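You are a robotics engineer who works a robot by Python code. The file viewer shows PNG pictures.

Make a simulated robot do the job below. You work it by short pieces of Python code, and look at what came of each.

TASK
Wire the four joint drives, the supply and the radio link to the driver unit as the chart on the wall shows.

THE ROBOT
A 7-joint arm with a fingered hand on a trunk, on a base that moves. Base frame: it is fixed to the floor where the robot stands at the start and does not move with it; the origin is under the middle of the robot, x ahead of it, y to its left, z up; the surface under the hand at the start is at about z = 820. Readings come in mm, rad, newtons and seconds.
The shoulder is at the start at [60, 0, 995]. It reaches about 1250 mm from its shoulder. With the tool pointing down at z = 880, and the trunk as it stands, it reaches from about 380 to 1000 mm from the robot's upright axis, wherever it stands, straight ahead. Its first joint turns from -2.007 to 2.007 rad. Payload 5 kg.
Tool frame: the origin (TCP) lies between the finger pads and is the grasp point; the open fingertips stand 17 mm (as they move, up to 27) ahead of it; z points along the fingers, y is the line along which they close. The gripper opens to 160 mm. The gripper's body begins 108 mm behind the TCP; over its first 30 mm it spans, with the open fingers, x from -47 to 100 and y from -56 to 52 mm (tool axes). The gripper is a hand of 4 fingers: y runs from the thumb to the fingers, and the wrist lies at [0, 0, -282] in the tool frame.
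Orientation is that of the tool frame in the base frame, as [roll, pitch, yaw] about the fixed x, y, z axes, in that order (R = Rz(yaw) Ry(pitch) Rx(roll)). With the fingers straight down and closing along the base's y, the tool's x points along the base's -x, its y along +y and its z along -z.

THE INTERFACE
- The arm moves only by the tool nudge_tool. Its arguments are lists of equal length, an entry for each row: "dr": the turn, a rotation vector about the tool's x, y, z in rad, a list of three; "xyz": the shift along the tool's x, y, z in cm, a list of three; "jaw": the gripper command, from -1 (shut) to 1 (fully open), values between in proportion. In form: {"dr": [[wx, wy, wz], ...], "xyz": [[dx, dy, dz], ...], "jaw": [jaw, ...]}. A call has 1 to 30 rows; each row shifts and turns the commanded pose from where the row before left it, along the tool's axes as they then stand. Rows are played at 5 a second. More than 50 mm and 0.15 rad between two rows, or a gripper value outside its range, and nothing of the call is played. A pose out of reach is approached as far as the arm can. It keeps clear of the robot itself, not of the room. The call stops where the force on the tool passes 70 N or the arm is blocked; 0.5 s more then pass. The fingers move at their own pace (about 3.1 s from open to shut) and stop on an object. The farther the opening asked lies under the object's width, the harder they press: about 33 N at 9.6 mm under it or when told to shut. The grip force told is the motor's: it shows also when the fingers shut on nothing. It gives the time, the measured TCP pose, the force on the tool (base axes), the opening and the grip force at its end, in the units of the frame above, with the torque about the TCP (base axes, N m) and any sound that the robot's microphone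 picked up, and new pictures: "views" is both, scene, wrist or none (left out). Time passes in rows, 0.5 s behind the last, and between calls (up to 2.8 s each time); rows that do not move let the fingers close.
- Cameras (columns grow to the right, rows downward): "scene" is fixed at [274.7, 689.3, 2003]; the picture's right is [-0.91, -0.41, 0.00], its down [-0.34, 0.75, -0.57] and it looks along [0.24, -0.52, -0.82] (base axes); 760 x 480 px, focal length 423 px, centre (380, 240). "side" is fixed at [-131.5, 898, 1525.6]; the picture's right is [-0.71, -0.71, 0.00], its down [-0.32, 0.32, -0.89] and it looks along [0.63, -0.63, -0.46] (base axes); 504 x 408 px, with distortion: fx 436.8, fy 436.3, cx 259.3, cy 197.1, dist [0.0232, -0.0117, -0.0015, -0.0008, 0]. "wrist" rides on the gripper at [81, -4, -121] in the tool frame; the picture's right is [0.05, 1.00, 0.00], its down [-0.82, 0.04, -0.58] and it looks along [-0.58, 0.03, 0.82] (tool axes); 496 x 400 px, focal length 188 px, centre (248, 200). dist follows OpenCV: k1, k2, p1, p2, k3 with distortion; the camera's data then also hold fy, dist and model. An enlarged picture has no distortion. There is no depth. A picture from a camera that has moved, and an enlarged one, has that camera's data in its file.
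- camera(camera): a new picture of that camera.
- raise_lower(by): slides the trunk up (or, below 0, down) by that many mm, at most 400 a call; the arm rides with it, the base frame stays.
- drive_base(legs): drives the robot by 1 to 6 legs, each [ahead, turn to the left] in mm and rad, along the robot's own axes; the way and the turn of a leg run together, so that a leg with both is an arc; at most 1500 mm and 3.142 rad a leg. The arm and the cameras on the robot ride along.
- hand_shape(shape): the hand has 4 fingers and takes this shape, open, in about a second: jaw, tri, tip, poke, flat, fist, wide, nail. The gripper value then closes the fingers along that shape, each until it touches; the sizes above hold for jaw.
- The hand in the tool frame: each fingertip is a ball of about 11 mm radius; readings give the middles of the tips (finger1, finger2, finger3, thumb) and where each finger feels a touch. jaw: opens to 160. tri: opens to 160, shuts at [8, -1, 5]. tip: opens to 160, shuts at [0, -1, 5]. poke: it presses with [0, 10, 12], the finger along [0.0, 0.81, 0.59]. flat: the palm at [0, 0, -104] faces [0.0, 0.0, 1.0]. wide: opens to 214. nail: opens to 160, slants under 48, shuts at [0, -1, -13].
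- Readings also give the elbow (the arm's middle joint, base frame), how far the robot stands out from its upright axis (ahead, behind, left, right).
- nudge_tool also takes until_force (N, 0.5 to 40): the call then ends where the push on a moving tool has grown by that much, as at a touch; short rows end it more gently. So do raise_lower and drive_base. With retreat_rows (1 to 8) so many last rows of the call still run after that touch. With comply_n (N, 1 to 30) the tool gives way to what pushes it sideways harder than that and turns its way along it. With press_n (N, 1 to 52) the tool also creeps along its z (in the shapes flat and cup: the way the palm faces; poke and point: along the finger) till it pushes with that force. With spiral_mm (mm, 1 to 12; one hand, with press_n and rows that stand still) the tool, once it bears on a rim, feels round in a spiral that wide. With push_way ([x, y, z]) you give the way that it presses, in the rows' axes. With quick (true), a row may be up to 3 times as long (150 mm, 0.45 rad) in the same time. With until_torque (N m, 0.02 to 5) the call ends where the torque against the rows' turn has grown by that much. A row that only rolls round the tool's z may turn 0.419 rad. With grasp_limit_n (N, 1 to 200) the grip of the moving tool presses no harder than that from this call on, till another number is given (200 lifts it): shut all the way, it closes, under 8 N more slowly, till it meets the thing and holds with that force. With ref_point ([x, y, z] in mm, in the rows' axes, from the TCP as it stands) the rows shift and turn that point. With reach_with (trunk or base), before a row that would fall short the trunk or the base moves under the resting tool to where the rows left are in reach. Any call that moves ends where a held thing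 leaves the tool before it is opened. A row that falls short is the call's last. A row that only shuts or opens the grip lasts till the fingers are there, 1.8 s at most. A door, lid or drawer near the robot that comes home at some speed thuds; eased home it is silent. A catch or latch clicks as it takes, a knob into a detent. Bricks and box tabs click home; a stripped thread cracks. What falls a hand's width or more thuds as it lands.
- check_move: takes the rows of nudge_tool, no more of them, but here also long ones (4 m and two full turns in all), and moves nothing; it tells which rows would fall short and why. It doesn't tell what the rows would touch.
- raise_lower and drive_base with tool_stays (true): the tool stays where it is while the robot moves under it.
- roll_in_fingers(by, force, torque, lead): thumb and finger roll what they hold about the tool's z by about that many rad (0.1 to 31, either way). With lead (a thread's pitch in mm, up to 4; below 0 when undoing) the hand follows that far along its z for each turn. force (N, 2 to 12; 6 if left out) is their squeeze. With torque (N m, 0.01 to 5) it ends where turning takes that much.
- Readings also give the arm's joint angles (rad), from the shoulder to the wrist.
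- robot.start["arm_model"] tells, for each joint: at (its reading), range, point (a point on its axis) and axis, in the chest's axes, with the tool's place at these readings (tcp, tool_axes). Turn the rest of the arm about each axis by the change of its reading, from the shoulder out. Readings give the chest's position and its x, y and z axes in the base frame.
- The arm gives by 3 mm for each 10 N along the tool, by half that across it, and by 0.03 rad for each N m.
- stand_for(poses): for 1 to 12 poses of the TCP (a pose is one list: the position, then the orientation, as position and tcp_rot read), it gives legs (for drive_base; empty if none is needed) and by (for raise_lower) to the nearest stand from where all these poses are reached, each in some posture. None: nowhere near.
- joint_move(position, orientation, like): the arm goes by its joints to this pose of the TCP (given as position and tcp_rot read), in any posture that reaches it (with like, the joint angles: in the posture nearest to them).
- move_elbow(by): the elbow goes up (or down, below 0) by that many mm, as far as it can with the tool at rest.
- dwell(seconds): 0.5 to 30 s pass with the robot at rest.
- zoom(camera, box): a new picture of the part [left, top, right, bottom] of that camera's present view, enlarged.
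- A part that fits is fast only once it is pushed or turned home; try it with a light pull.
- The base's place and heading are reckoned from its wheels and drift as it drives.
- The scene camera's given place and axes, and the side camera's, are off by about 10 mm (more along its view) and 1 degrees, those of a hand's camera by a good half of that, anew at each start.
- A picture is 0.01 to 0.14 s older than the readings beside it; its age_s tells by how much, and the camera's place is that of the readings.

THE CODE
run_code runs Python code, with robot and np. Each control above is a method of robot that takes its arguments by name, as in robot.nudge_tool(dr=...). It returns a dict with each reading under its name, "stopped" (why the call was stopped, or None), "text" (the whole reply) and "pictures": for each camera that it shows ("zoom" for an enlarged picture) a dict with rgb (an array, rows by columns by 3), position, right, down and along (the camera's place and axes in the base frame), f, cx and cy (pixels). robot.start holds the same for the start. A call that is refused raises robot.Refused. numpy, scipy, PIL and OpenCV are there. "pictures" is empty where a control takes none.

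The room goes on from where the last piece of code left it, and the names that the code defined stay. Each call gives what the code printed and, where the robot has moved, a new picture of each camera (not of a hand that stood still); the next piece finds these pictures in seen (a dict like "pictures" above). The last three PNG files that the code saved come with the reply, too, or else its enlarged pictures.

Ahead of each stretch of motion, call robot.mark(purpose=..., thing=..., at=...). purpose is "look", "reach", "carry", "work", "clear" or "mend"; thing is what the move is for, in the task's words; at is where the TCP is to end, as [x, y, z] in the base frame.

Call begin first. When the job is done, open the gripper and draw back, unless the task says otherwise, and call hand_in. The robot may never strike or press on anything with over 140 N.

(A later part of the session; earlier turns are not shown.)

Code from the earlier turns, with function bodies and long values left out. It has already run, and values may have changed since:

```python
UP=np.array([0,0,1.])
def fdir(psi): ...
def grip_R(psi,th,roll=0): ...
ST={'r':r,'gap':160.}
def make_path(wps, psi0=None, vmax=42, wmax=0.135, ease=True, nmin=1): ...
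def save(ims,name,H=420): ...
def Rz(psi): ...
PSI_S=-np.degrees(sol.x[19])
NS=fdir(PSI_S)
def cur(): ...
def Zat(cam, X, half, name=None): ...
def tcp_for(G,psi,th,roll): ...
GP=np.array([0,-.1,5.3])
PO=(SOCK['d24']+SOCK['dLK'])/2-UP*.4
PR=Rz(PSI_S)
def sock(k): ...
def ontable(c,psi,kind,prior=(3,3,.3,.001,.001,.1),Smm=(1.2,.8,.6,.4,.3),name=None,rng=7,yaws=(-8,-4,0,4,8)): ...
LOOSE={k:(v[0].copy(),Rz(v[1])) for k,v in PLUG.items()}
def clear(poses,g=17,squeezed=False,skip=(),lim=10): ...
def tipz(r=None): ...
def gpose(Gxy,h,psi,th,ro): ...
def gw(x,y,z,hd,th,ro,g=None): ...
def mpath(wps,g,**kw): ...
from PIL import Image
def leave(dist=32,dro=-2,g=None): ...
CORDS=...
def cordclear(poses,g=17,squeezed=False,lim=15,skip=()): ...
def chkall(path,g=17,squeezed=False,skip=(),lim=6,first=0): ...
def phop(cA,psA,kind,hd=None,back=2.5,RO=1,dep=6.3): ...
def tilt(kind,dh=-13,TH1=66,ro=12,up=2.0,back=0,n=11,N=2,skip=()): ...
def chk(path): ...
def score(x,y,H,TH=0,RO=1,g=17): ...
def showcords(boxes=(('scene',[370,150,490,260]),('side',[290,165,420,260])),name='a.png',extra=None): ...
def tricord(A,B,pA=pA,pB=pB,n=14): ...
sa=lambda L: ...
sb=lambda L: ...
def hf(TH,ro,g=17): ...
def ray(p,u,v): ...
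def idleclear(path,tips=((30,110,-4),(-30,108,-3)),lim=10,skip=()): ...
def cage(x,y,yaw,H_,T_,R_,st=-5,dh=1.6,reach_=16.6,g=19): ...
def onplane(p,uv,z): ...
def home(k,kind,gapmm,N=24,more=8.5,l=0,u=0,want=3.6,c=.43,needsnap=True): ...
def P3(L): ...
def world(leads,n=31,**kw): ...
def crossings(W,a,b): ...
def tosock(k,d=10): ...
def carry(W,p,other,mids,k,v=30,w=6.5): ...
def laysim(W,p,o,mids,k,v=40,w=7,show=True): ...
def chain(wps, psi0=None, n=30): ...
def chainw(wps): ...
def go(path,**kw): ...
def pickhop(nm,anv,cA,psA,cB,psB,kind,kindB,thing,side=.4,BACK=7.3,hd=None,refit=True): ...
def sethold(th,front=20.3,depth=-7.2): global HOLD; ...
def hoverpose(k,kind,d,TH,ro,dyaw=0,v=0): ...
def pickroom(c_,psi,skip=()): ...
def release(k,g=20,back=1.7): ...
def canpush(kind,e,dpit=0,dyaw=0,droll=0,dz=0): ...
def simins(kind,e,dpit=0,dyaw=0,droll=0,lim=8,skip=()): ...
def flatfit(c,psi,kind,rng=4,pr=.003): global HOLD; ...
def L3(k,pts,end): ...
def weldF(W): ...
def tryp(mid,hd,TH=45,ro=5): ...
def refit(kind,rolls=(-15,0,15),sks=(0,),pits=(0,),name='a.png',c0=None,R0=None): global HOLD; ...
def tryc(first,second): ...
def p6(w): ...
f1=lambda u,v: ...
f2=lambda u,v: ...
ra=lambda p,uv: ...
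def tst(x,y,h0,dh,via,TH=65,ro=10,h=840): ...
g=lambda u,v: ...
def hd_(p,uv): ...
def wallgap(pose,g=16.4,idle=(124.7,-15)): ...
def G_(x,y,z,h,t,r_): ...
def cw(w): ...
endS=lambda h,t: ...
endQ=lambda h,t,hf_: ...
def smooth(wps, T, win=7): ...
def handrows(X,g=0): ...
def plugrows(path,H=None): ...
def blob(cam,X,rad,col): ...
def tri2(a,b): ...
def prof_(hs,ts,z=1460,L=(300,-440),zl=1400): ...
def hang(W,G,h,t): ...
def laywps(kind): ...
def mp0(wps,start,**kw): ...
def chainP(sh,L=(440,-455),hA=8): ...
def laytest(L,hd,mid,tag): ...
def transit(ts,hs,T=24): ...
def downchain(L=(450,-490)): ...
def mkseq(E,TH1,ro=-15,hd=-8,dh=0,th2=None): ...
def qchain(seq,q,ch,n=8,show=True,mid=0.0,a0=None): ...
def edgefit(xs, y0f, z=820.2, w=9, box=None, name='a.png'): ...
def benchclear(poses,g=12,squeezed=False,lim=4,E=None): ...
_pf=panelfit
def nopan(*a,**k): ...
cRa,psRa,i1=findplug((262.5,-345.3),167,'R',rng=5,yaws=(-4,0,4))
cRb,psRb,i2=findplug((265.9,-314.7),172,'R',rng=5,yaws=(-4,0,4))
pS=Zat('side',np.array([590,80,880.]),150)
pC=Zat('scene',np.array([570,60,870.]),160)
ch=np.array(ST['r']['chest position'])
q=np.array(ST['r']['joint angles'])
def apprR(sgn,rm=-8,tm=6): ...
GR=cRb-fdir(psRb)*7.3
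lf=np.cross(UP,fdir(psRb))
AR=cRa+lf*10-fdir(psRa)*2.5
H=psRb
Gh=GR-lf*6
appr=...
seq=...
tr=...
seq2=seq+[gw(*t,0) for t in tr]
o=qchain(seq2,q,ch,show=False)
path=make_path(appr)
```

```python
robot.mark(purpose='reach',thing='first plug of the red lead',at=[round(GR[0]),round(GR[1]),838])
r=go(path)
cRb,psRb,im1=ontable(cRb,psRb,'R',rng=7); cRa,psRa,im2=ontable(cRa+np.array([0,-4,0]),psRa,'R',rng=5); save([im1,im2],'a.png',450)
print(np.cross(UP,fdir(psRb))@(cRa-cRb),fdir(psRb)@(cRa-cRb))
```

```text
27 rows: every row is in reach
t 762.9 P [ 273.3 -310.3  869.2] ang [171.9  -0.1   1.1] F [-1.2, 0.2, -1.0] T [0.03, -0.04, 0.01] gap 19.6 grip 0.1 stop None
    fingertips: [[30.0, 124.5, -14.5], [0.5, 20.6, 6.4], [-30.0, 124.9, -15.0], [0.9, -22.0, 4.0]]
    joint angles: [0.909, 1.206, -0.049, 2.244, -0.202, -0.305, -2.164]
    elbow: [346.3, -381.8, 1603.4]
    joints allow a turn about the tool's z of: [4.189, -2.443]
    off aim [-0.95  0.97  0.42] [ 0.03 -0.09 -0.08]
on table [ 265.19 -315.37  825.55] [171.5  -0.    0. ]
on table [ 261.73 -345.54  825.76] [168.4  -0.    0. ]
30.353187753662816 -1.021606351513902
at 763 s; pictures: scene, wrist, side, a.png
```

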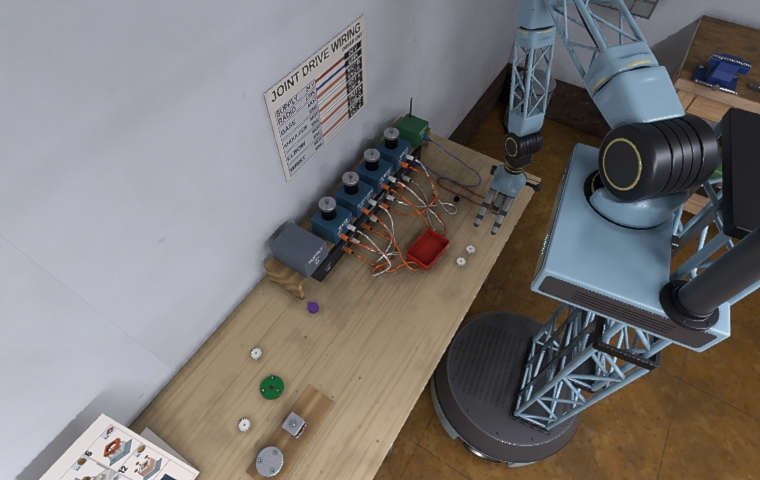

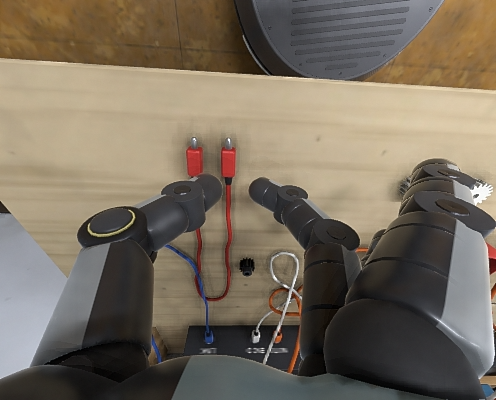

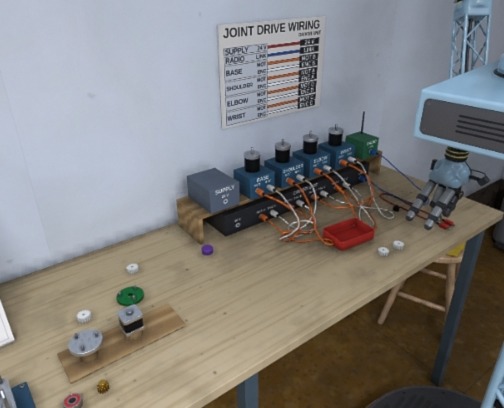

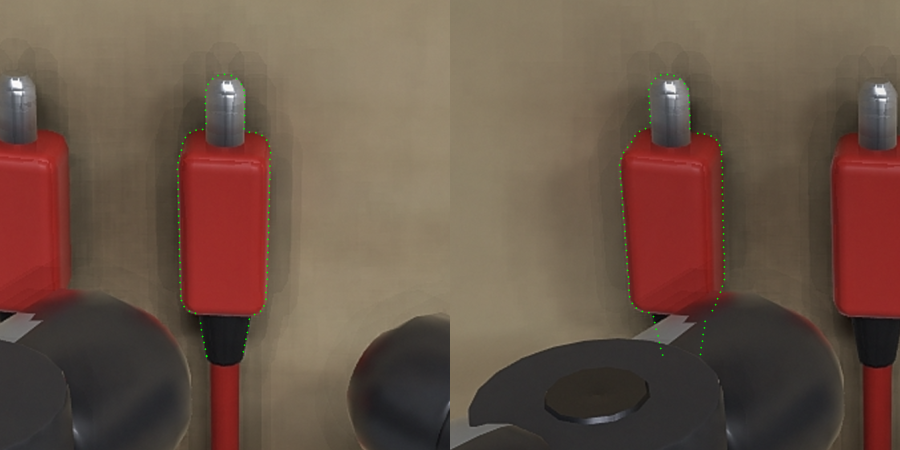

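```python
off=(cur()[0]-ST['cmd'][0])*.7; lf=np.cross(UP,fdir(psRb)); G=cRb-fdir(psRb)*7.0-off; hd=psRb; RO=1
hfin=13.9-.9+17*np.sin(np.radians(RO))-1.0+(cRb[2]-826.7)-off[2]; dz=hfin+1.2-13.6
rows=[(33,-6.6,20),(25,-6.8,20),(19.6,-6.8,20),(18.1,-4.3,20),(17.5,-.8,20),(17.1,2.8,20),(15.6,2,16.4),(13.6,.7,16.4),(12.4,.4,16.4),(12.4,.4,6),(12.4,.4,6),(12.4,.4,6)]
path=[(*gpose(G+lf*s,h+dz,hd,0,RO),g) for h,s,g in rows]
r=go(path,grasp_limit_n=2); ST['G']=(G+lf*.4,hd,0,RO,hfin); tipz()
cc,RR,im1=flatfit(cRb+lf*.4,psRb,'R')
cA,psA,im2=ontable(cRa+lf*9,psRa-5,'R',rng=8,yaws=(-16,-8,0,8,16)); save([im1,im2],'a.png',450)
```

```text
12 rows: every row is in reach
t 766.2 P [ 274.3 -317.2  838.4] ang [171.4  -0.2   1. ] F [-0.5, -0.5, 2.4] T [-0.09, 0.04, -0.03] gap 16.2 grip 2.3 stop None
    mean force: [-0.61, -0.85, 3.41]
    fingertips: [[29.6, 116.0, -6.7], [0.1, 16.3, 6.7], [-30.0, 114.7, -7.8], [-0.1, -20.9, 3.1]]
    touch: [-, -, -, [3.6, -21.3, 18.4]]
    joint angles: [0.913, 1.269, -0.054, 2.187, -0.211, -0.312, -2.149]
    elbow: [350.7, -384.4, 1573.3]
    joints allow a turn about the tool's z of: [4.189, -2.443]
    off aim [1.24 0.94 2.24] [-0.01 -0.14 -0.08]
   tip heights f1 27.1 f2 12.0 f3 28.3 thumb 14.9
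plug [ 266.9 -315.7  825.1] [170.8   0.1   0.1] tool c [ 7.11 -0.49 13.48] h by touch [None, 15.3]
   over top: finger 1.2 thumb 2.7 | from front: 19.9 20.3
on table [ 261.07 -356.46  825.47] [172.6  -0.    0. ]
at 766 s; pictures: scene, wrist, side, a.png
```

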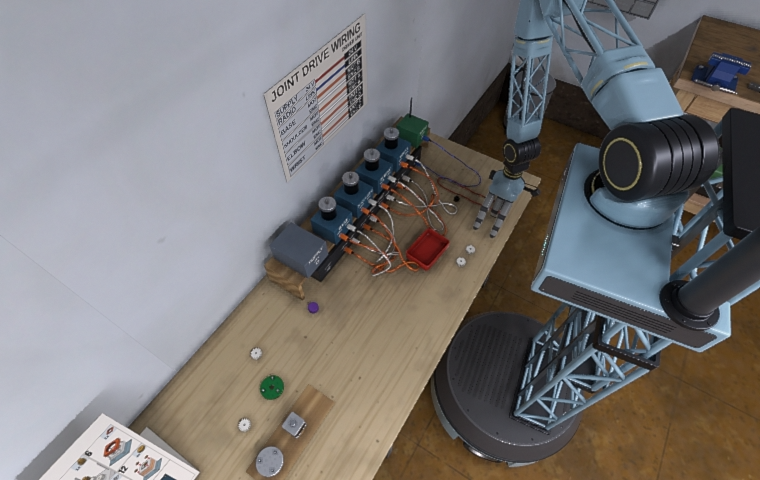

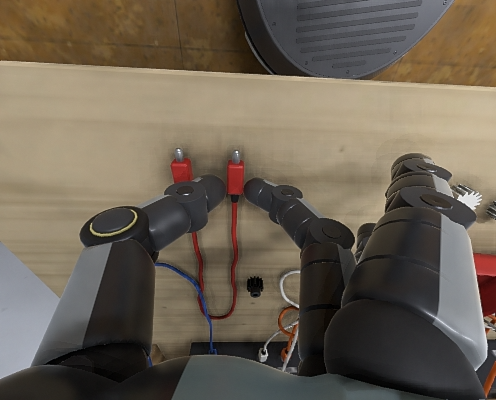

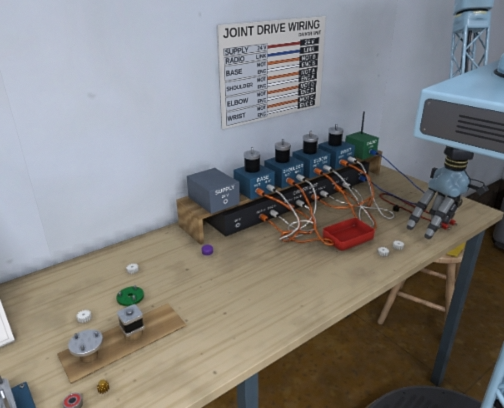

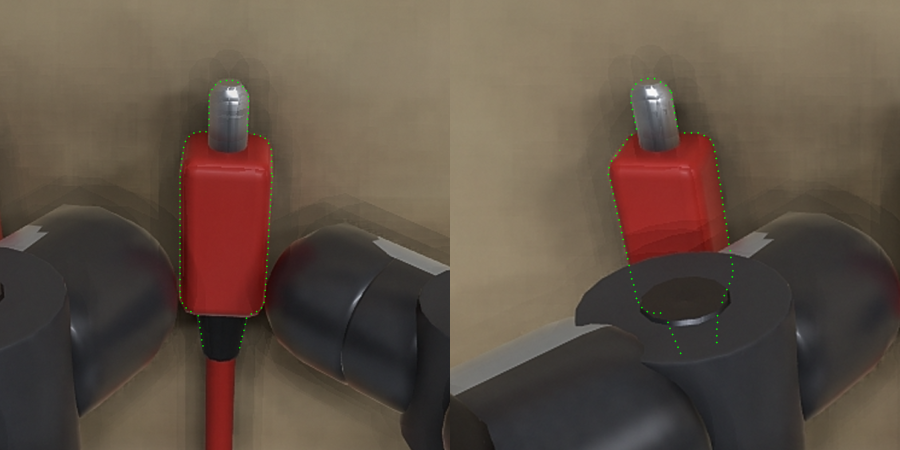

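```python
P0,R0=ST['cmd']; r=go([(P0+UP*.4,R0,5)]*2,grasp_limit_n=4.5); tipz()
cc,RR,im1=flatfit(cc,psRb,'R'); cA,psA,im2=ontable(cA,psA,'R',rng=3); save([im1,im2],'a.png',450)
```

```text
t 767.1 P [ 274.4 -317.4  838.5] ang [171.5  -0.2   0.9] F [-0.4, -0.9, 3.5] T [-0.13, 0.01, -0.03] gap 13.7 grip 4.3 stop None
    fingertips: [[29.4, 103.1, -0.7], [0.2, 14.6, 5.3], [-30.0, 105.2, -0.3], [-0.3, -20.1, 2.6]]
    touch: [-, [-0.3, 4.7, 5.2], -, [2.0, -16.4, 13.5]]
    joint angles: [0.911, 1.269, -0.054, 2.187, -0.211, -0.312, -2.149]
    elbow: [349.8, -387.6, 1571.1]
    joints allow a turn about the tool's z of: [4.189, -2.443]
    off aim [1.26 0.77 1.96] [-0.05 -0.15 -0.06]
   tip heights f1 20.9 f2 13.5 f3 20.7 thumb 15.6
plug [ 266.9 -316.3  825.1] [170.9   0.1  -0.1] tool c [ 7.11 -0.89 13.56] h by touch [0.0, 10.8]
   over top: finger 1.2 thumb 2.8 | from front: 19.9 20.3
on table [ 260.99 -356.47  825.32] [172.7  -0.    0. ]
at 767 s; pictures: scene, wrist, side, a.png
```

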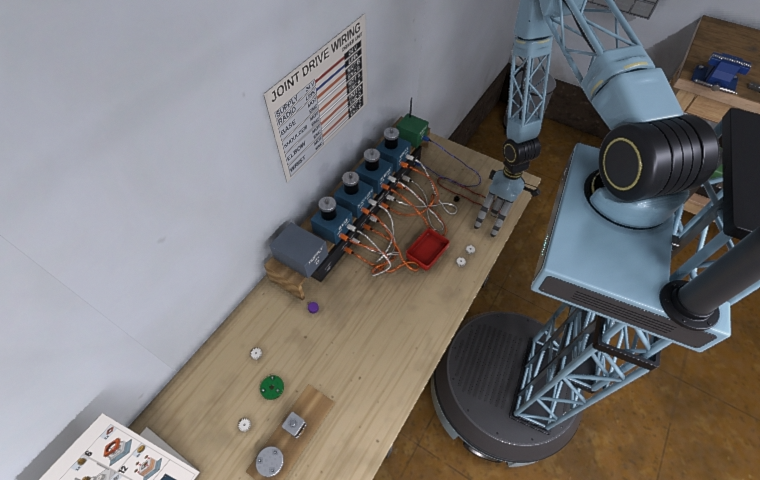

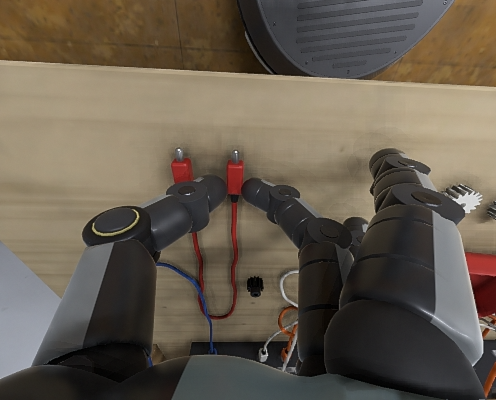

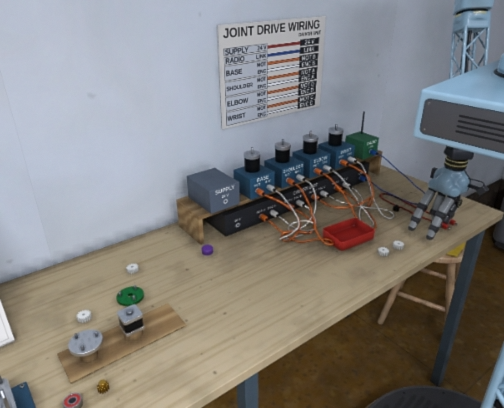

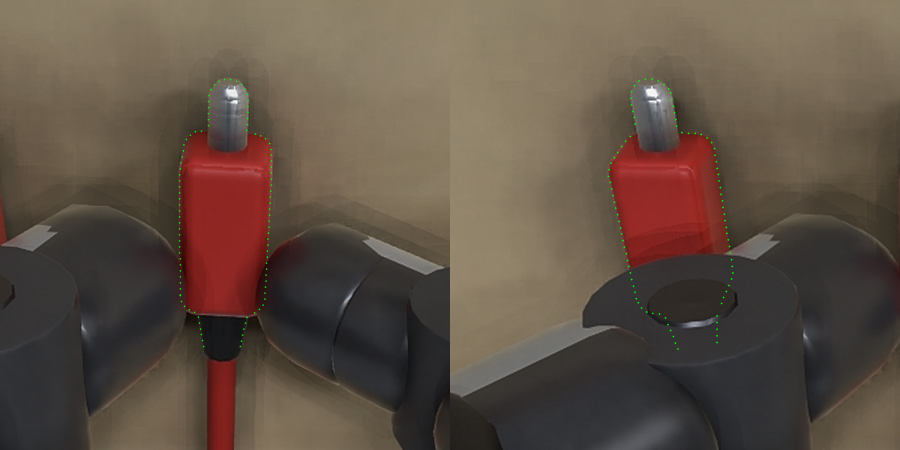

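```python
_go2=go
def goN(N):
    return lambda path,**kw: _go2(path,**{'grasp_limit_n':N,**kw})
LOOSE['Ra']=(cA,Rz(psA)); LOOSE.pop('Rb',None)
robot.mark(purpose='work',thing='first plug of the red lead: seat the pinch deeper on its twin',at=[round(cA[0]+2),round(cA[1]),843])
go=goN(2.2)
try: cc,RR,im=phop(cA,psA,'R',hd=psA+1.5,dep=5.2)
finally: go=_go2
save([im]+[Zat(c_,cc,22)['rgb'] for c_ in ('side','scene')],'a.png',450)
```

```text
{'Ra/ttip': 0.9, 'Ra/tnail': 1.9, 'Ra/ftip': -0.1} {}
10 rows: every row is in reach
t 769.6 P [ 264.1 -354.9  842.6] ang [174.2  -0.3   1.1] F [-1.1, -0.2, 0.7] T [-0.03, -0.05, -0.04] gap 10.3 grip 2.1 stop None
    fingertips: [[30.2, 115.2, -6.5], [0.3, 14.0, 6.6], [-30.5, 114.4, -6.8], [-0.1, -17.5, 3.9]]
    touch: [-, [0.5, 5.8, 4.6], -, [0.1, -7.9, 5.4]]
    joint angles: [0.976, 1.25, -0.063, 2.142, -0.305, -0.25, -2.169]
    elbow: [323.8, -405.3, 1582.7]
    joints allow a turn about the tool's z of: [4.363, -2.269]
    off aim [0.37 1.8  0.84] [-0.05 -0.21 -0.04]
   tip heights f1 30.5 f2 15.8 f3 31.1 thumb 18.0
plug [ 255.3 -355.4  838.5] [175.7   0.4   0.2] tool c [ 7.81 -0.79  3.81] h by touch [-1.8, 1.3]
   over top: finger -8.5 thumb -7.0 | from front: 21.2 20.4
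at 770 s; pictures: scene, wrist, side, a.png
```

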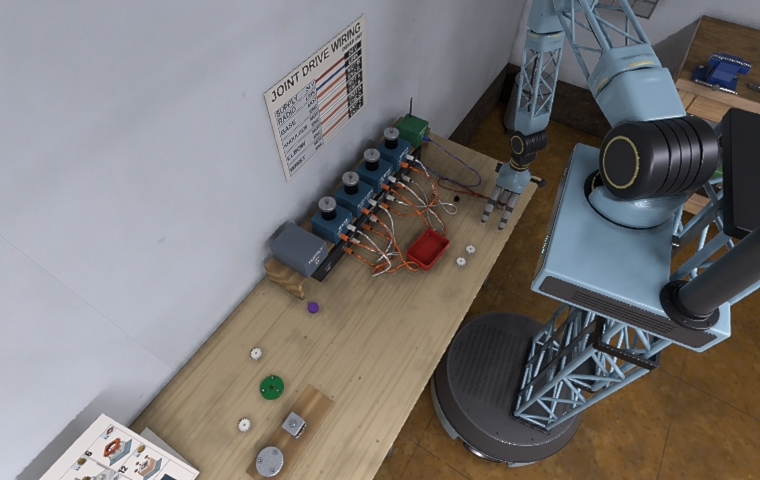

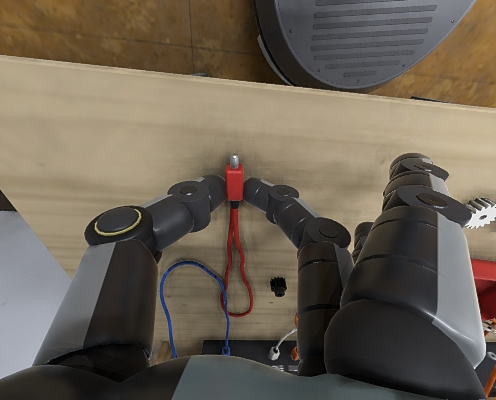

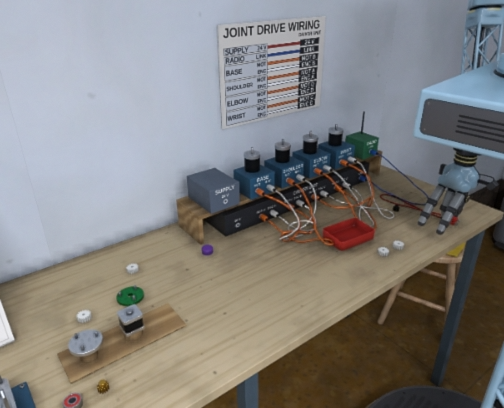

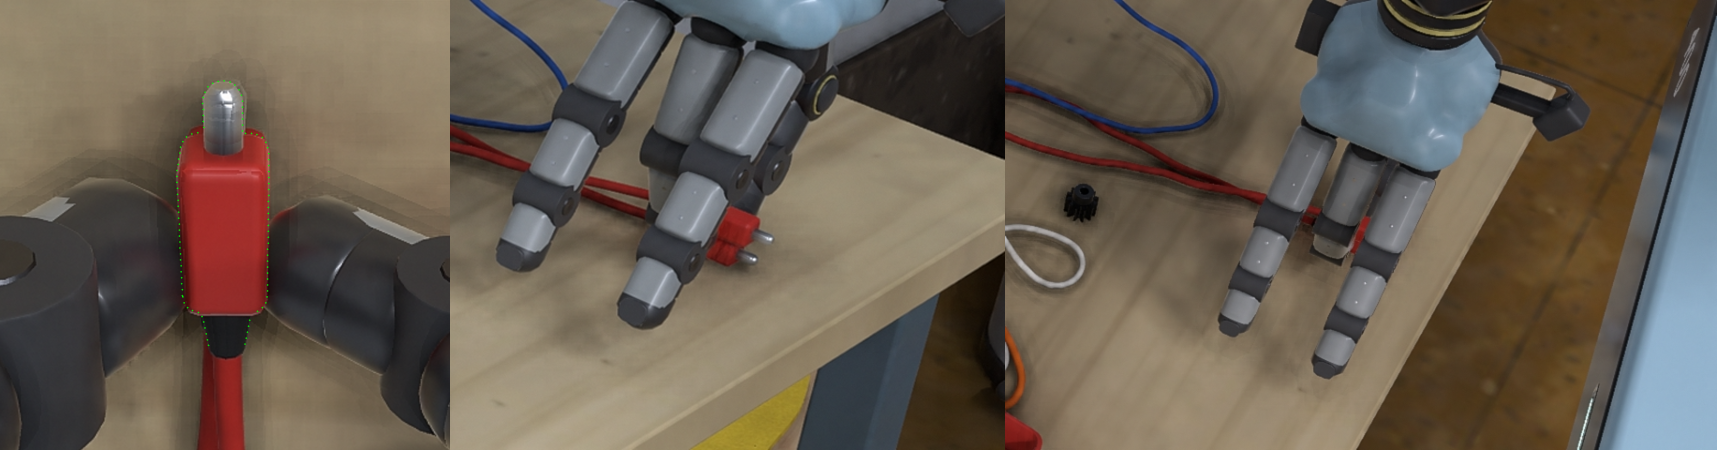

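```python
CORDS.clear(); CORDS['Bup']=np.array([[578,-436,938],[536,-438,922],[486,-440,895],[434,-442,866],[392,-440,840],[372,-425,825]],float)
A,hd0,TH0,RO0,_=ST['G']; h0=(ST['cmd'][0]+ST['cmd'][1]@GP)[2]-820.2
ps_=[gpose(A,h0+1.5*min(1,2*f_),hd0-10*f_,67*f_,1+10*f_**.8) for f_ in np.linspace(0,1,12)]
c_=clear(ps_,g=10,skip=('Ra',),lim=12); print(c_,cordclear(ps_))
assert min([v for k,v in c_.items() if 'gear' in k]+[99])>8
robot.mark(purpose='work',thing='first plug of the red lead: tilt the hand about the pinch',at=ps_[-1][0].round().tolist())
cc,RR=tilt('R',dh=-10,TH1=67,ro=11,up=1.5,N=1.8,skip=('Ra',))
```

```text
{'table/tnail': 0.0, 'table/ftip': 5.1, 'table/ttip': 2.0, 'table/tDIP': 1.8, 'table/tmid': 7.1, 'table/f3': 10.5, 'table/tMCP': 6.0} {'Bup/plate': 11.4, 'Bup/palm': 0.2, 'Bup/wrist': -14.5}
{'table/tnail': 0.0, 'table/ttip': 2.0, 'table/tDIP': 1.8} {'Bup/plate': 10.6, 'Bup/palm': 0.2, 'Bup/wrist': -14.5}
12 rows: every row is in reach
t 772.4 P [ 268.5 -359.   841.5] ang [164.1  66.9  10.9] F [0.9, 0.3, -0.1] T [-0.01, 0.02, 0.03] gap 8.3 grip 1.8 stop None
    fingertips: [[30.2, 116.0, -8.0], [0.2, 12.8, 6.2], [-30.5, 116.5, -7.7], [-0.2, -15.8, 4.0]]
    touch: [-, [-0.7, 7.5, 5.6], -, [0.0, -6.2, 4.7]]
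    joint angles: [0.642, 1.646, -0.183, 1.278, -0.175, 1.346, -2.012]
    elbow: [444.1, -302.4, 1384.7]
    joints allow a turn about the tool's z of: [3.316, -1.396]
    off aim [0.1  1.92 1.25] [-0.11  0.13 -0.27]
   tip heights f1 73.1 f2 21.1 f3 18.2 thumb 16.2
quick: score 0.34 th_eff 60.9   over top: finger -7.5 thumb -8.3 | from front: 22.5 20.7
plug [ 256.7 -354.1  842.9] [174.7 -10.2 -14.6] th_eff 54.9 skew 8.6   over top: finger -10.0 thumb -7.7 | from front: 21.4 18.3
at 773 s; pictures: scene, wrist, side, a.png
```

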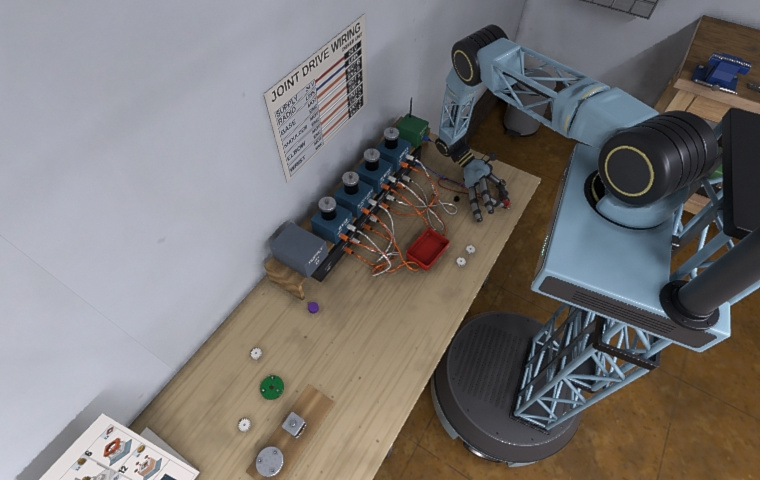

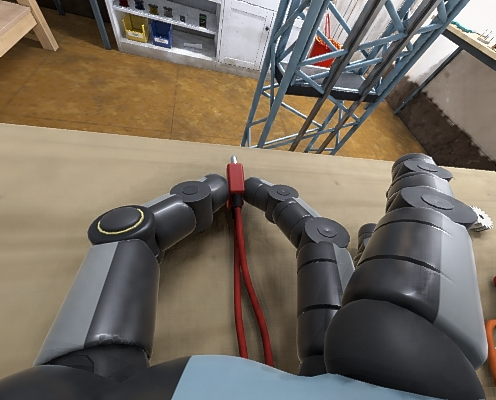

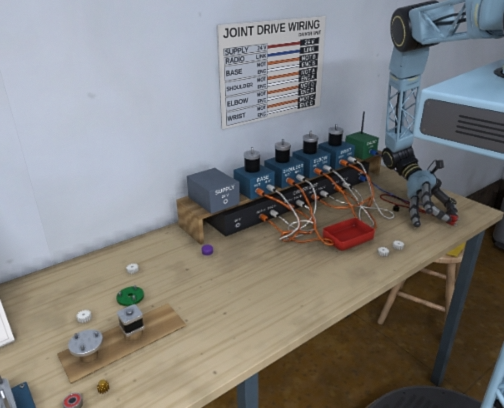

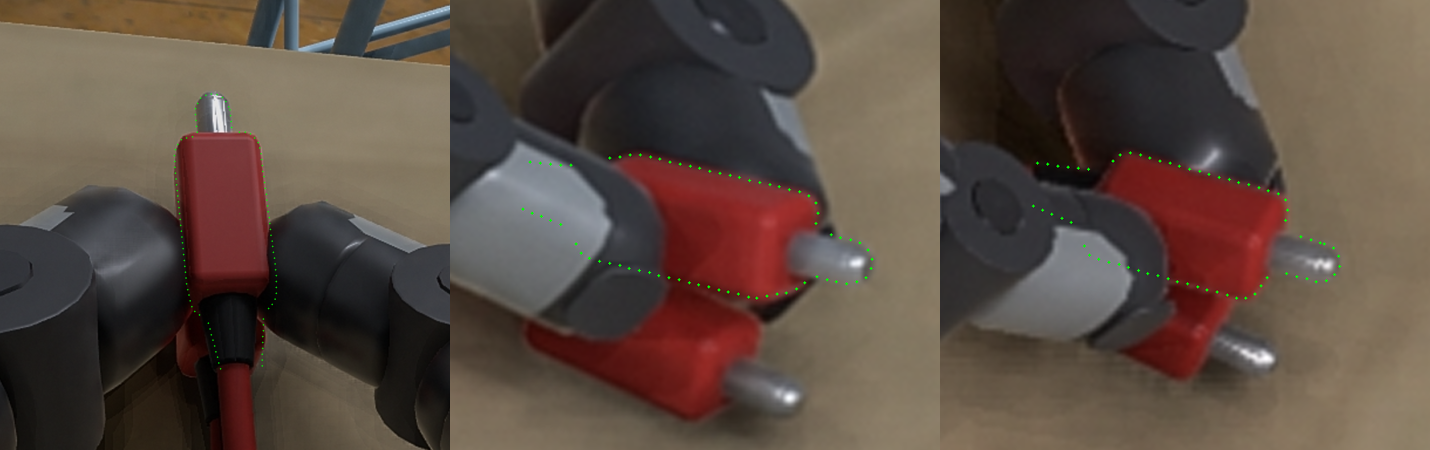

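```python
c1,R1=refit('R',rolls=(-10,0,10),sks=(0,),pits=(-5,0,5),name='b.png')
ch=np.array(ST['r']['chest position']); q=np.array(ST['r']['joint angles']); G1=ST['cmd'][0]+ST['cmd'][1]@GP; print(G1)
up_=[(268,-360,900,162,62,9),(280,-368,1100,155,54,5),(300,-368,1330,145,48,1),(345,-335,1455,130,44,1)]
tr=[(450,-170,1500,98,40,1),(480,60,1500,58,34,1),(440,280,1480,20,28,1),(420,375,1410,2,24,1)]
dn=[(420,375,1345,2,24,1),(470,305,1200,0,24,4),(530,220,1030,-6,34,10),(590,170,900,-12,50,18),(645,152,846,-14,56,20),(690,146,846,-14,56,20)]
seq=[gw(*t,0) for t in up_+tr+dn]
print(cw(seq)); o=qchain(seq,q,ch,show=False); print(o.round(2))
```

```text
score 0.48 [ 255.4 -354.1  841.6] [173.4 -11.4  -8.5] th 54.0 skew 7.0   over top: finger -6.9 thumb -8.0 | from front: 22.0 19.8
[ 262.7193 -357.2488  837.7524]
every row is in reach
[[   0.65    1.48   -0.19    1.46   -0.15    1.25   -1.99    0.    446.72 -309.01 1467.69]
 [   0.66    1.04   -0.23    1.77   -0.11    1.24   -1.97    0.    404.29 -283.52 1679.78]
 [   0.63    0.63   -0.31    1.84   -0.06    1.5    -1.89    0.    309.24 -202.42 1843.05]
 [   0.6     0.45   -0.35    1.77    0.09    1.71   -1.7     0.    254.14 -154.21 1895.38]
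 [   0.4     0.21   -0.34    1.97    0.5     1.56   -1.06    0.    181.66  -69.64 1942.53]
 [   0.14   -0.2    -0.07    2.37    0.72    0.87   -0.1     0.     -6.23    5.44 1960.99]
 [   0.3    -0.31    0.87    2.37    0.22    0.52    1.66    0.01  -59.91   69.3  1946.79]
 [   0.94   -0.31    1.76    2.24   -0.01    0.56    2.42    0.     -8.57  156.41 1935.63]
 [   1.26   -0.31    2.13    2.3    -0.15    0.42    2.59    0.01   33.37  179.12 1931.14]
 [   1.77   -0.31    2.5     2.39   -0.62    0.07    3.      0.4   114.49  179.1  1927.46]
 [   1.95   -0.31    2.57    2.52    0.27   -0.49    2.23    1.23  145.19  166.67 1926.97]
 [   1.95   -0.31    2.57    2.57    0.39   -1.      2.4     2.17  145.19  166.67 1926.97]
 [   1.95   -0.31    2.56    2.57    0.37   -1.24    2.53    2.66  145.22  166.64 1926.98]
 [   1.95   -0.31    2.49    2.57    0.25   -1.26    2.59    2.73  147.    164.01 1927.55]]
at 773 s; pictures: scene, wrist, side, b.png
```

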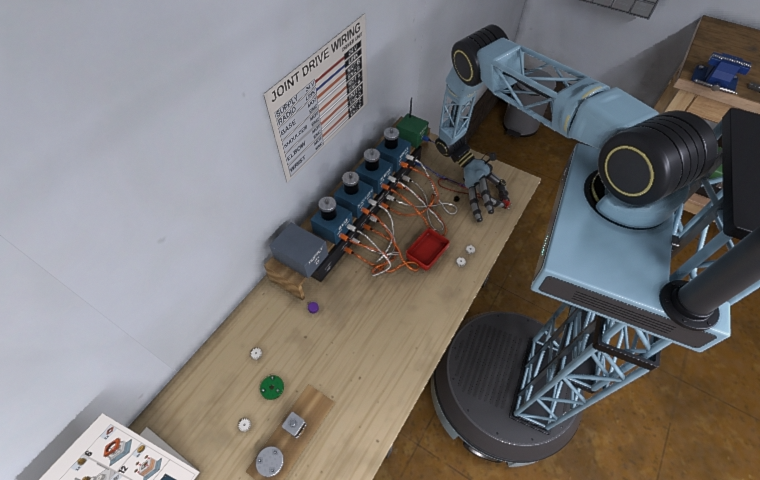

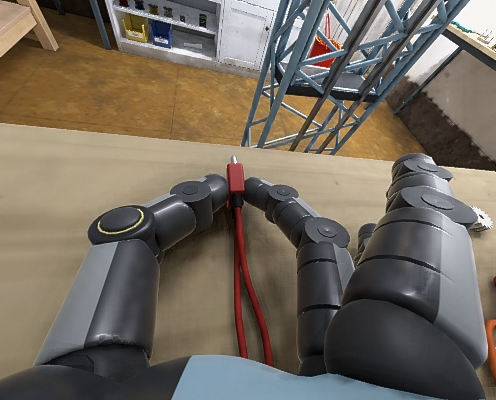

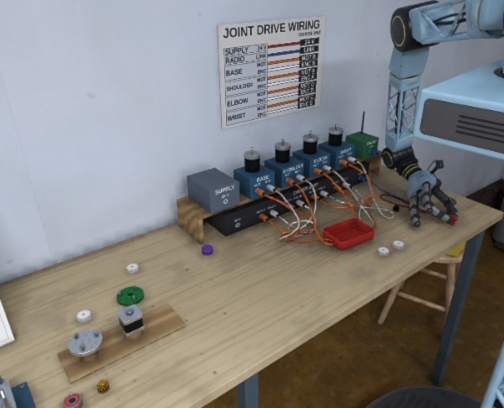

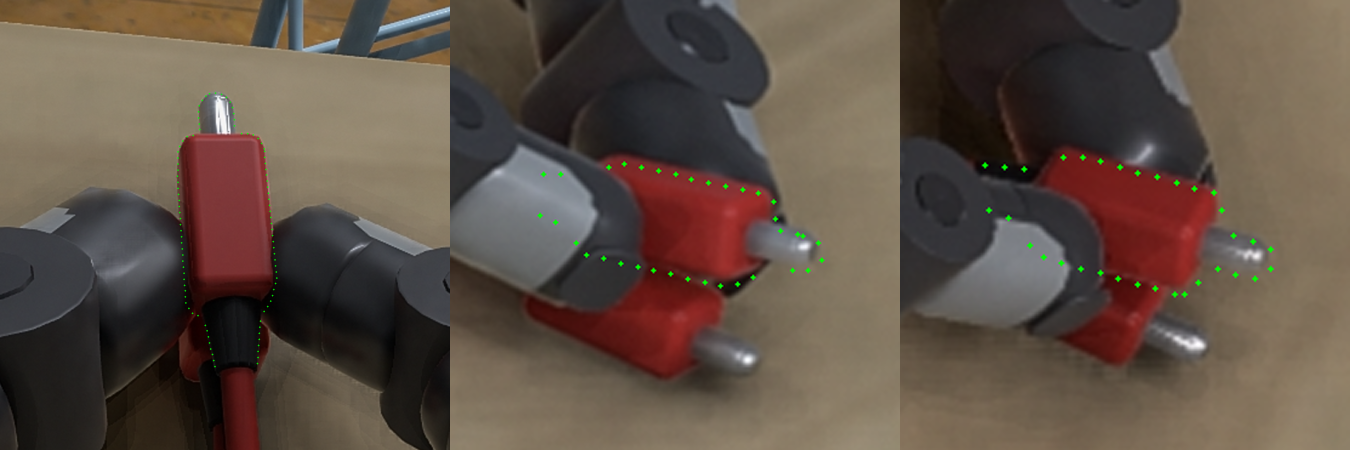

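```python
up_=[(268,-360,900,162,62,9),(280,-368,1100,156,56,5),(300,-368,1330,150,52,1),(350,-335,1455,142,50,1)]
tr=[(460,-180,1495,130,50,1),(505,40,1490,115,50,1),(500,250,1450,80,40,1),(455,390,1405,32,26,1)]
dn=[(450,395,1345,25,24,1),(485,315,1200,12,22,4),(535,225,1030,-4,32,10),(590,170,900,-12,50,18),(645,152,846,-14,56,20),(690,146,846,-14,56,20)]
seq=[gw(*t,0) for t in up_+tr+dn]
print(cw(seq)); o=qchain(seq,q,ch,show=False); print(o.round(2))
o=qchain(seq,q,ch,show=False,mid=.02); print(o[5:].round(2))
```

```text
every row is in reach
[[   0.65    1.48   -0.19    1.46   -0.15    1.25   -1.99    0.    446.72 -309.01 1467.69]
 [   0.64    1.06   -0.24    1.76   -0.12    1.27   -1.97    0.    410.86 -281.56 1671.4 ]
 [   0.6     0.66   -0.31    1.82   -0.12    1.54   -1.93    0.    325.72 -201.02 1832.14]
 [   0.55    0.51   -0.32    1.73   -0.02    1.78   -1.81    0.    283.64 -156.39 1879.54]
 [   0.36    0.43   -0.28    1.74    0.3     1.84   -1.42    0.    280.05  -96.87 1899.22]
 [   0.12    0.29   -0.2     1.97    0.65    1.58   -1.      0.    232.13  -29.81 1930.29]
 [  -0.19    0.03   -0.03    2.32    1.      0.8    -0.39    0.    109.42   10.2  1961.18]
 [  -0.57    0.08    0.28    2.28   -0.44    0.39    2.23    0.    115.27   54.74 1957.6 ]
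 [  -0.7     0.2     0.19    2.29   -0.7     0.36    2.63    0.    153.12   96.08 1944.92]
 [  -1.19    0.52   -0.48    2.36   -0.86    0.04    3.      0.    175.27  252.96 1878.47]
 [  -1.41    1.17   -0.75    2.29   -0.33   -0.31    3.      0.    159.46  461.06 1629.07]
 [  -1.57    1.74   -0.78    2.03    0.18   -0.22    3.      0.     83.43  487.48 1350.22]
 [  -1.57    1.96   -0.84    1.83    0.31   -0.11    3.      0.     87.71  451.47 1248.24]
 [  -1.47    1.96   -0.89    1.76    0.28   -0.11    2.98    0.    132.09  445.41 1247.44]]
[[   0.57    0.3     0.33    1.97    0.57    1.51   -0.89    0.    215.63  -86.88 1929.16]
 [   0.35    0.03    0.53    2.32    0.98    0.78   -0.38    0.    110.8     2.09 1961.11]
 [  -0.16    0.1     0.71    2.28   -0.55    0.41    2.33    0.    130.69   41.45 1956.69]
 [  -0.62    0.2     0.28    2.29   -0.74    0.37    2.67    0.    159.43   91.   1944.54]
 [  -1.23    0.53   -0.53    2.36   -0.35    0.03    2.49    0.    168.37  260.16 1876.  ]
 [  -1.11    0.99   -0.43    2.29    0.57   -0.36    1.93    0.    264.77  386.03 1702.95]
 [  -0.97    1.38   -0.26    2.03    1.04   -0.77    1.62    0.    345.11  403.7  1516.98]
 [  -0.82    1.52   -0.19    1.83    1.08   -0.92    1.48    0.    401.24  360.   1448.52]
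 [  -0.72    1.51   -0.17    1.76    1.04   -0.93    1.38    0.    434.66  324.46 1453.07]]
at 773 s; pictures: scene, wrist, side
```

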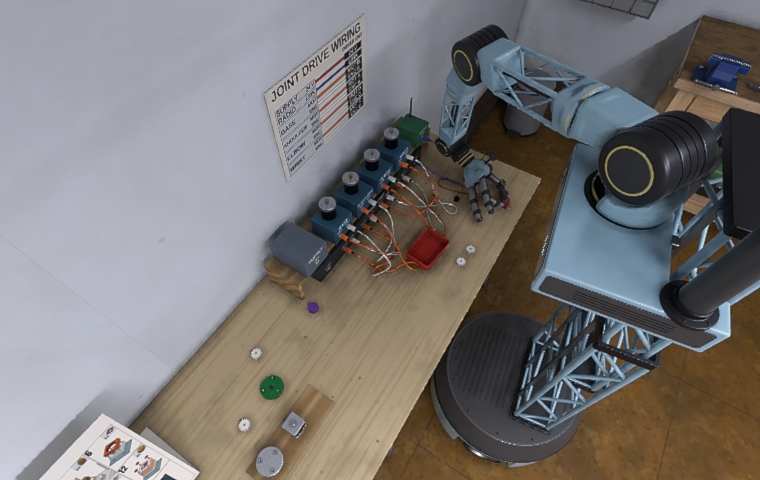

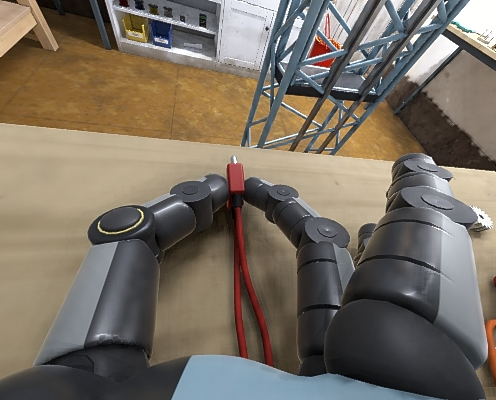

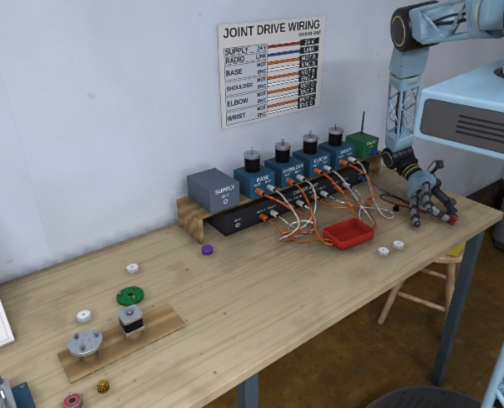

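```python
tr=[(460,-180,1495,130,50,1),(515,40,1490,116,48,1),(515,250,1450,88,36,1),(455,385,1405,55,22,1)]
dn=[(450,390,1345,48,22,1),(485,320,1200,40,24,1),(535,230,1030,24,40,3),(590,172,900,0,52,13),(645,152,846,-14,56,20),(690,146,846,-14,56,20)]
seq=[gw(*t,0) for t in up_+tr+dn]
print(cw(seq)); o=qchain(seq,q,ch,show=False); print(o[4:].round(2))
```

```text
every row is in reach
[[   0.36    0.43   -0.28    1.74    0.3     1.84   -1.42    0.    280.05  -96.87 1899.22]
 [   0.11    0.29   -0.19    1.94    0.63    1.57   -0.99    0.    234.97  -27.52 1929.33]
 [  -0.22    0.09   -0.04    2.21    0.84    0.88   -0.37    0.    138.15   17.41 1956.87]
 [  -0.62    0.09    0.11    2.24    0.14    0.44    1.22    0.    120.4    54.5  1956.95]
 [  -0.73    0.18    0.05    2.3    -0.      0.28    1.5     0.    149.06   88.72 1947.15]
 [  -0.6     0.45    0.03    2.42    0.     -0.15    1.49    0.    262.6   146.25 1894.4 ]
 [  -0.54    0.99   -0.04    2.44    0.09   -0.98    1.58    0.    432.08  223.04 1703.33]
 [  -0.64    1.37   -0.04    2.13    0.65   -1.18    1.59    0.    453.08  296.56 1518.26]
 [  -0.65    1.5    -0.04    1.83    1.01   -1.08    1.37    0.    452.51  302.28 1457.23]
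 [  -0.61    1.49   -0.06    1.76    1.     -1.02    1.31    0.    463.72  286.85 1458.55]]
at 773 s; pictures: scene, wrist, side
```

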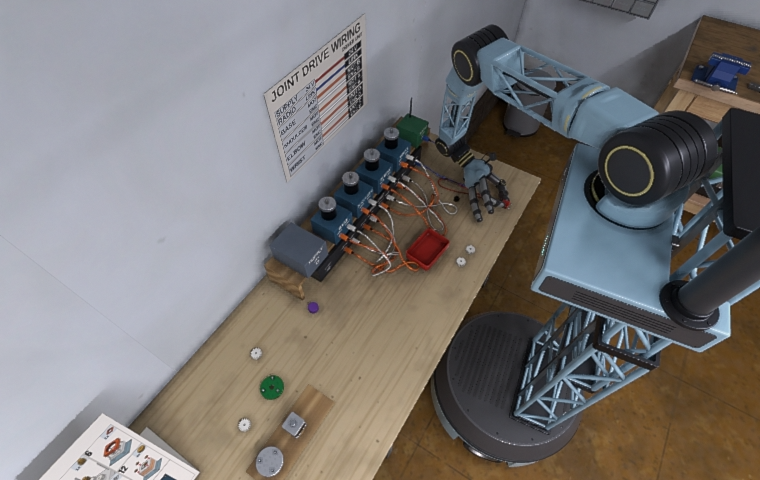

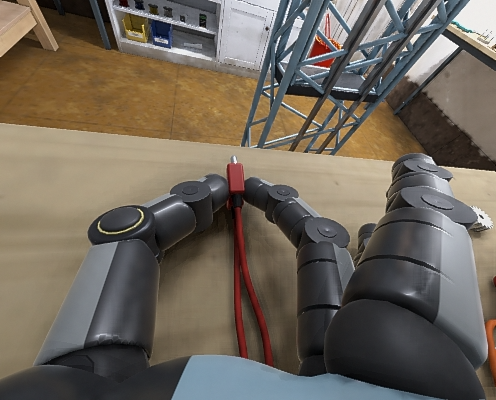

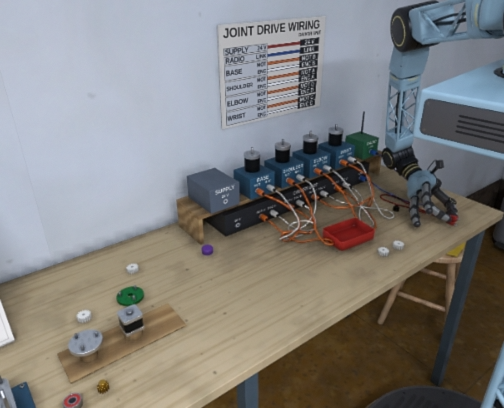

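```python
A=cur(); P0,R0=ST['cmd']
path=[(P0+UP*1.2,R0,0)]+mpath([gw(*t,0) for t in up_[:3]],0,vmax=40)
robot.mark(purpose='carry',thing='red lead: lift it clear',at=path[-1][0].round().tolist())
r=go(path,grasp_limit_n=10); LOOSE.pop('Ra',None)
ims=[Zat('side',np.array([330,-360,1000.]),260)['rgb'],Zat('scene',np.array([380,-360,840.]),170)['rgb']]; save(ims,'a.png',560)
c1,R1=refit('R',rolls=(-10,0,10),sks=(-3,),pits=(-5,0,5),name='b.png')
```

```text
16 rows: every row is in reach
t 776.3 P [ 304.3 -368.5 1334.8] ang [150.2  51.8   1. ] F [0.8, 0.7, -1.1] T [0.0, 0.04, 0.05] gap 6.4 grip 9.7 stop None
    fingertips: [[30.4, 94.3, 4.4], [-0.2, 12.0, 5.5], [-30.1, 97.6, 4.2], [0.1, -14.8, 3.1]]
    touch: [-, [-0.2, 7.3, 4.5], -, [1.0, -7.8, 5.1]]
    joint angles: [0.595, 0.656, -0.307, 1.827, -0.12, 1.538, -1.927]
    elbow: [324.7, -199.5, 1832.9]
    joints allow a turn about the tool's z of: [6.109, -1.92]
    off aim [0.57 2.06 2.25] [ 0.04 -0.04 -0.23]
score 0.55 [ 294.2 -362.6 1334.2] [155.3  -1.1   1.4] th 50.8 skew 5.5   over top: finger -8.1 thumb -8.2 | from front: 21.0 19.6
at 781 s; pictures: scene, wrist, side, a.png, b.png
```

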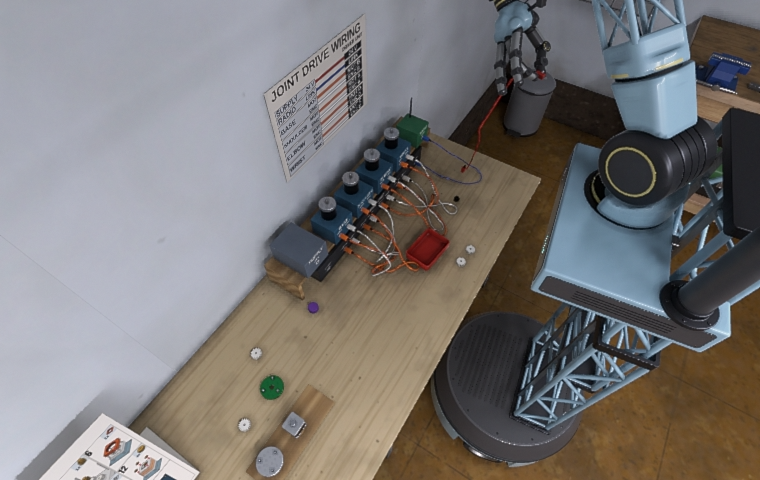

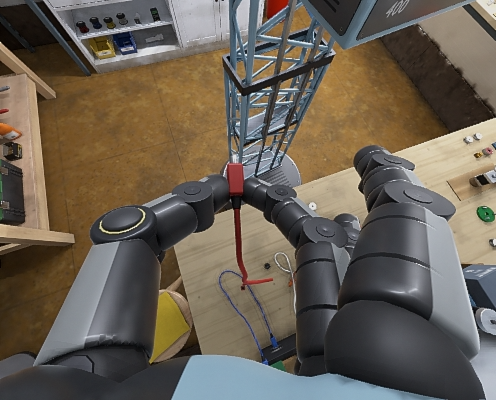

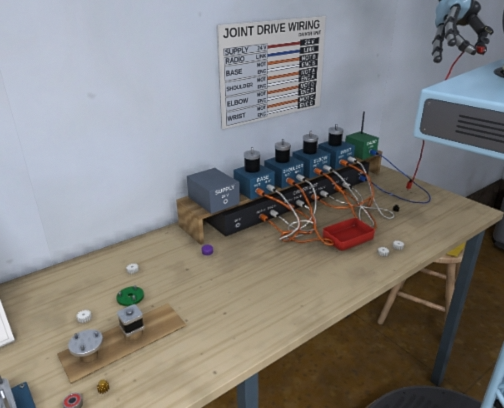

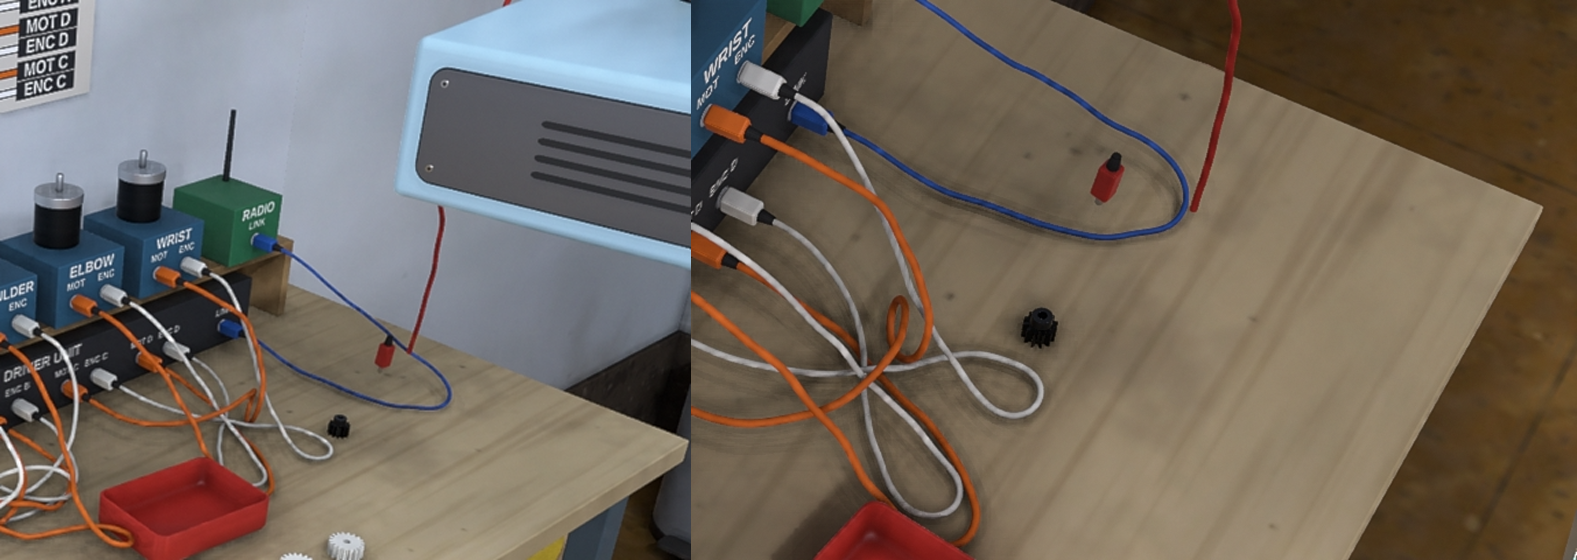

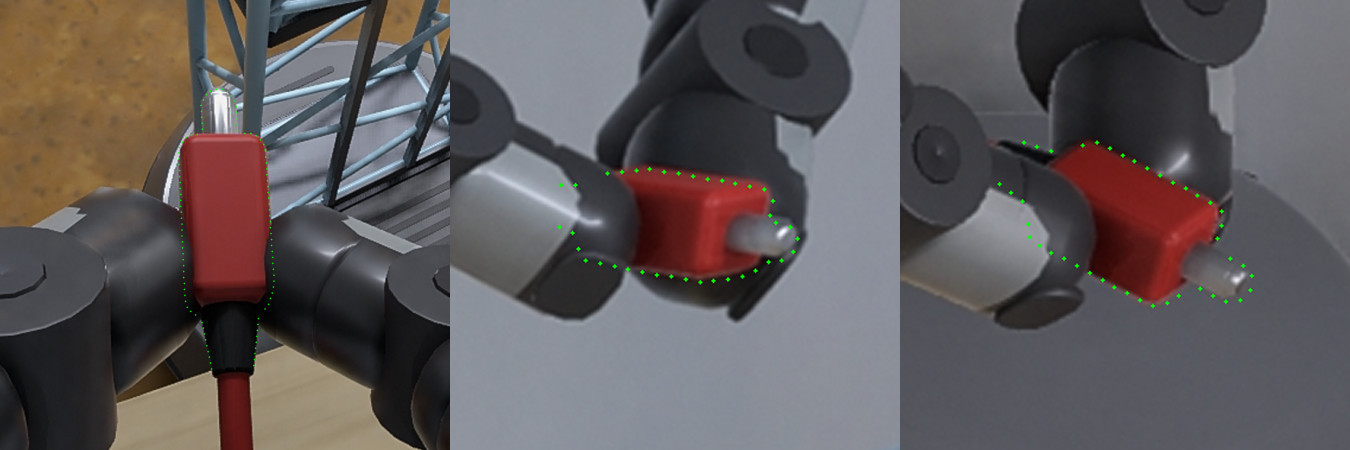

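```python
for i in range(2):
    a_=blob('side',(390,-390,860),70,'R'); b_=blob('scene',(390,-390,860),60,'R'); print(tri2(a_,b_))
save([a_[0]['rgb'],b_[0]['rgb']],'a.png',450); print(ST['r']['t'])
```

```text
(array([ 412.5828, -431.195 ,  866.2102]), np.float64(4.188809621043932))
(array([ 419.1391, -403.3771,  873.9125]), np.float64(8.27075670491206))
776.3
at 784 s; pictures: a.png
```

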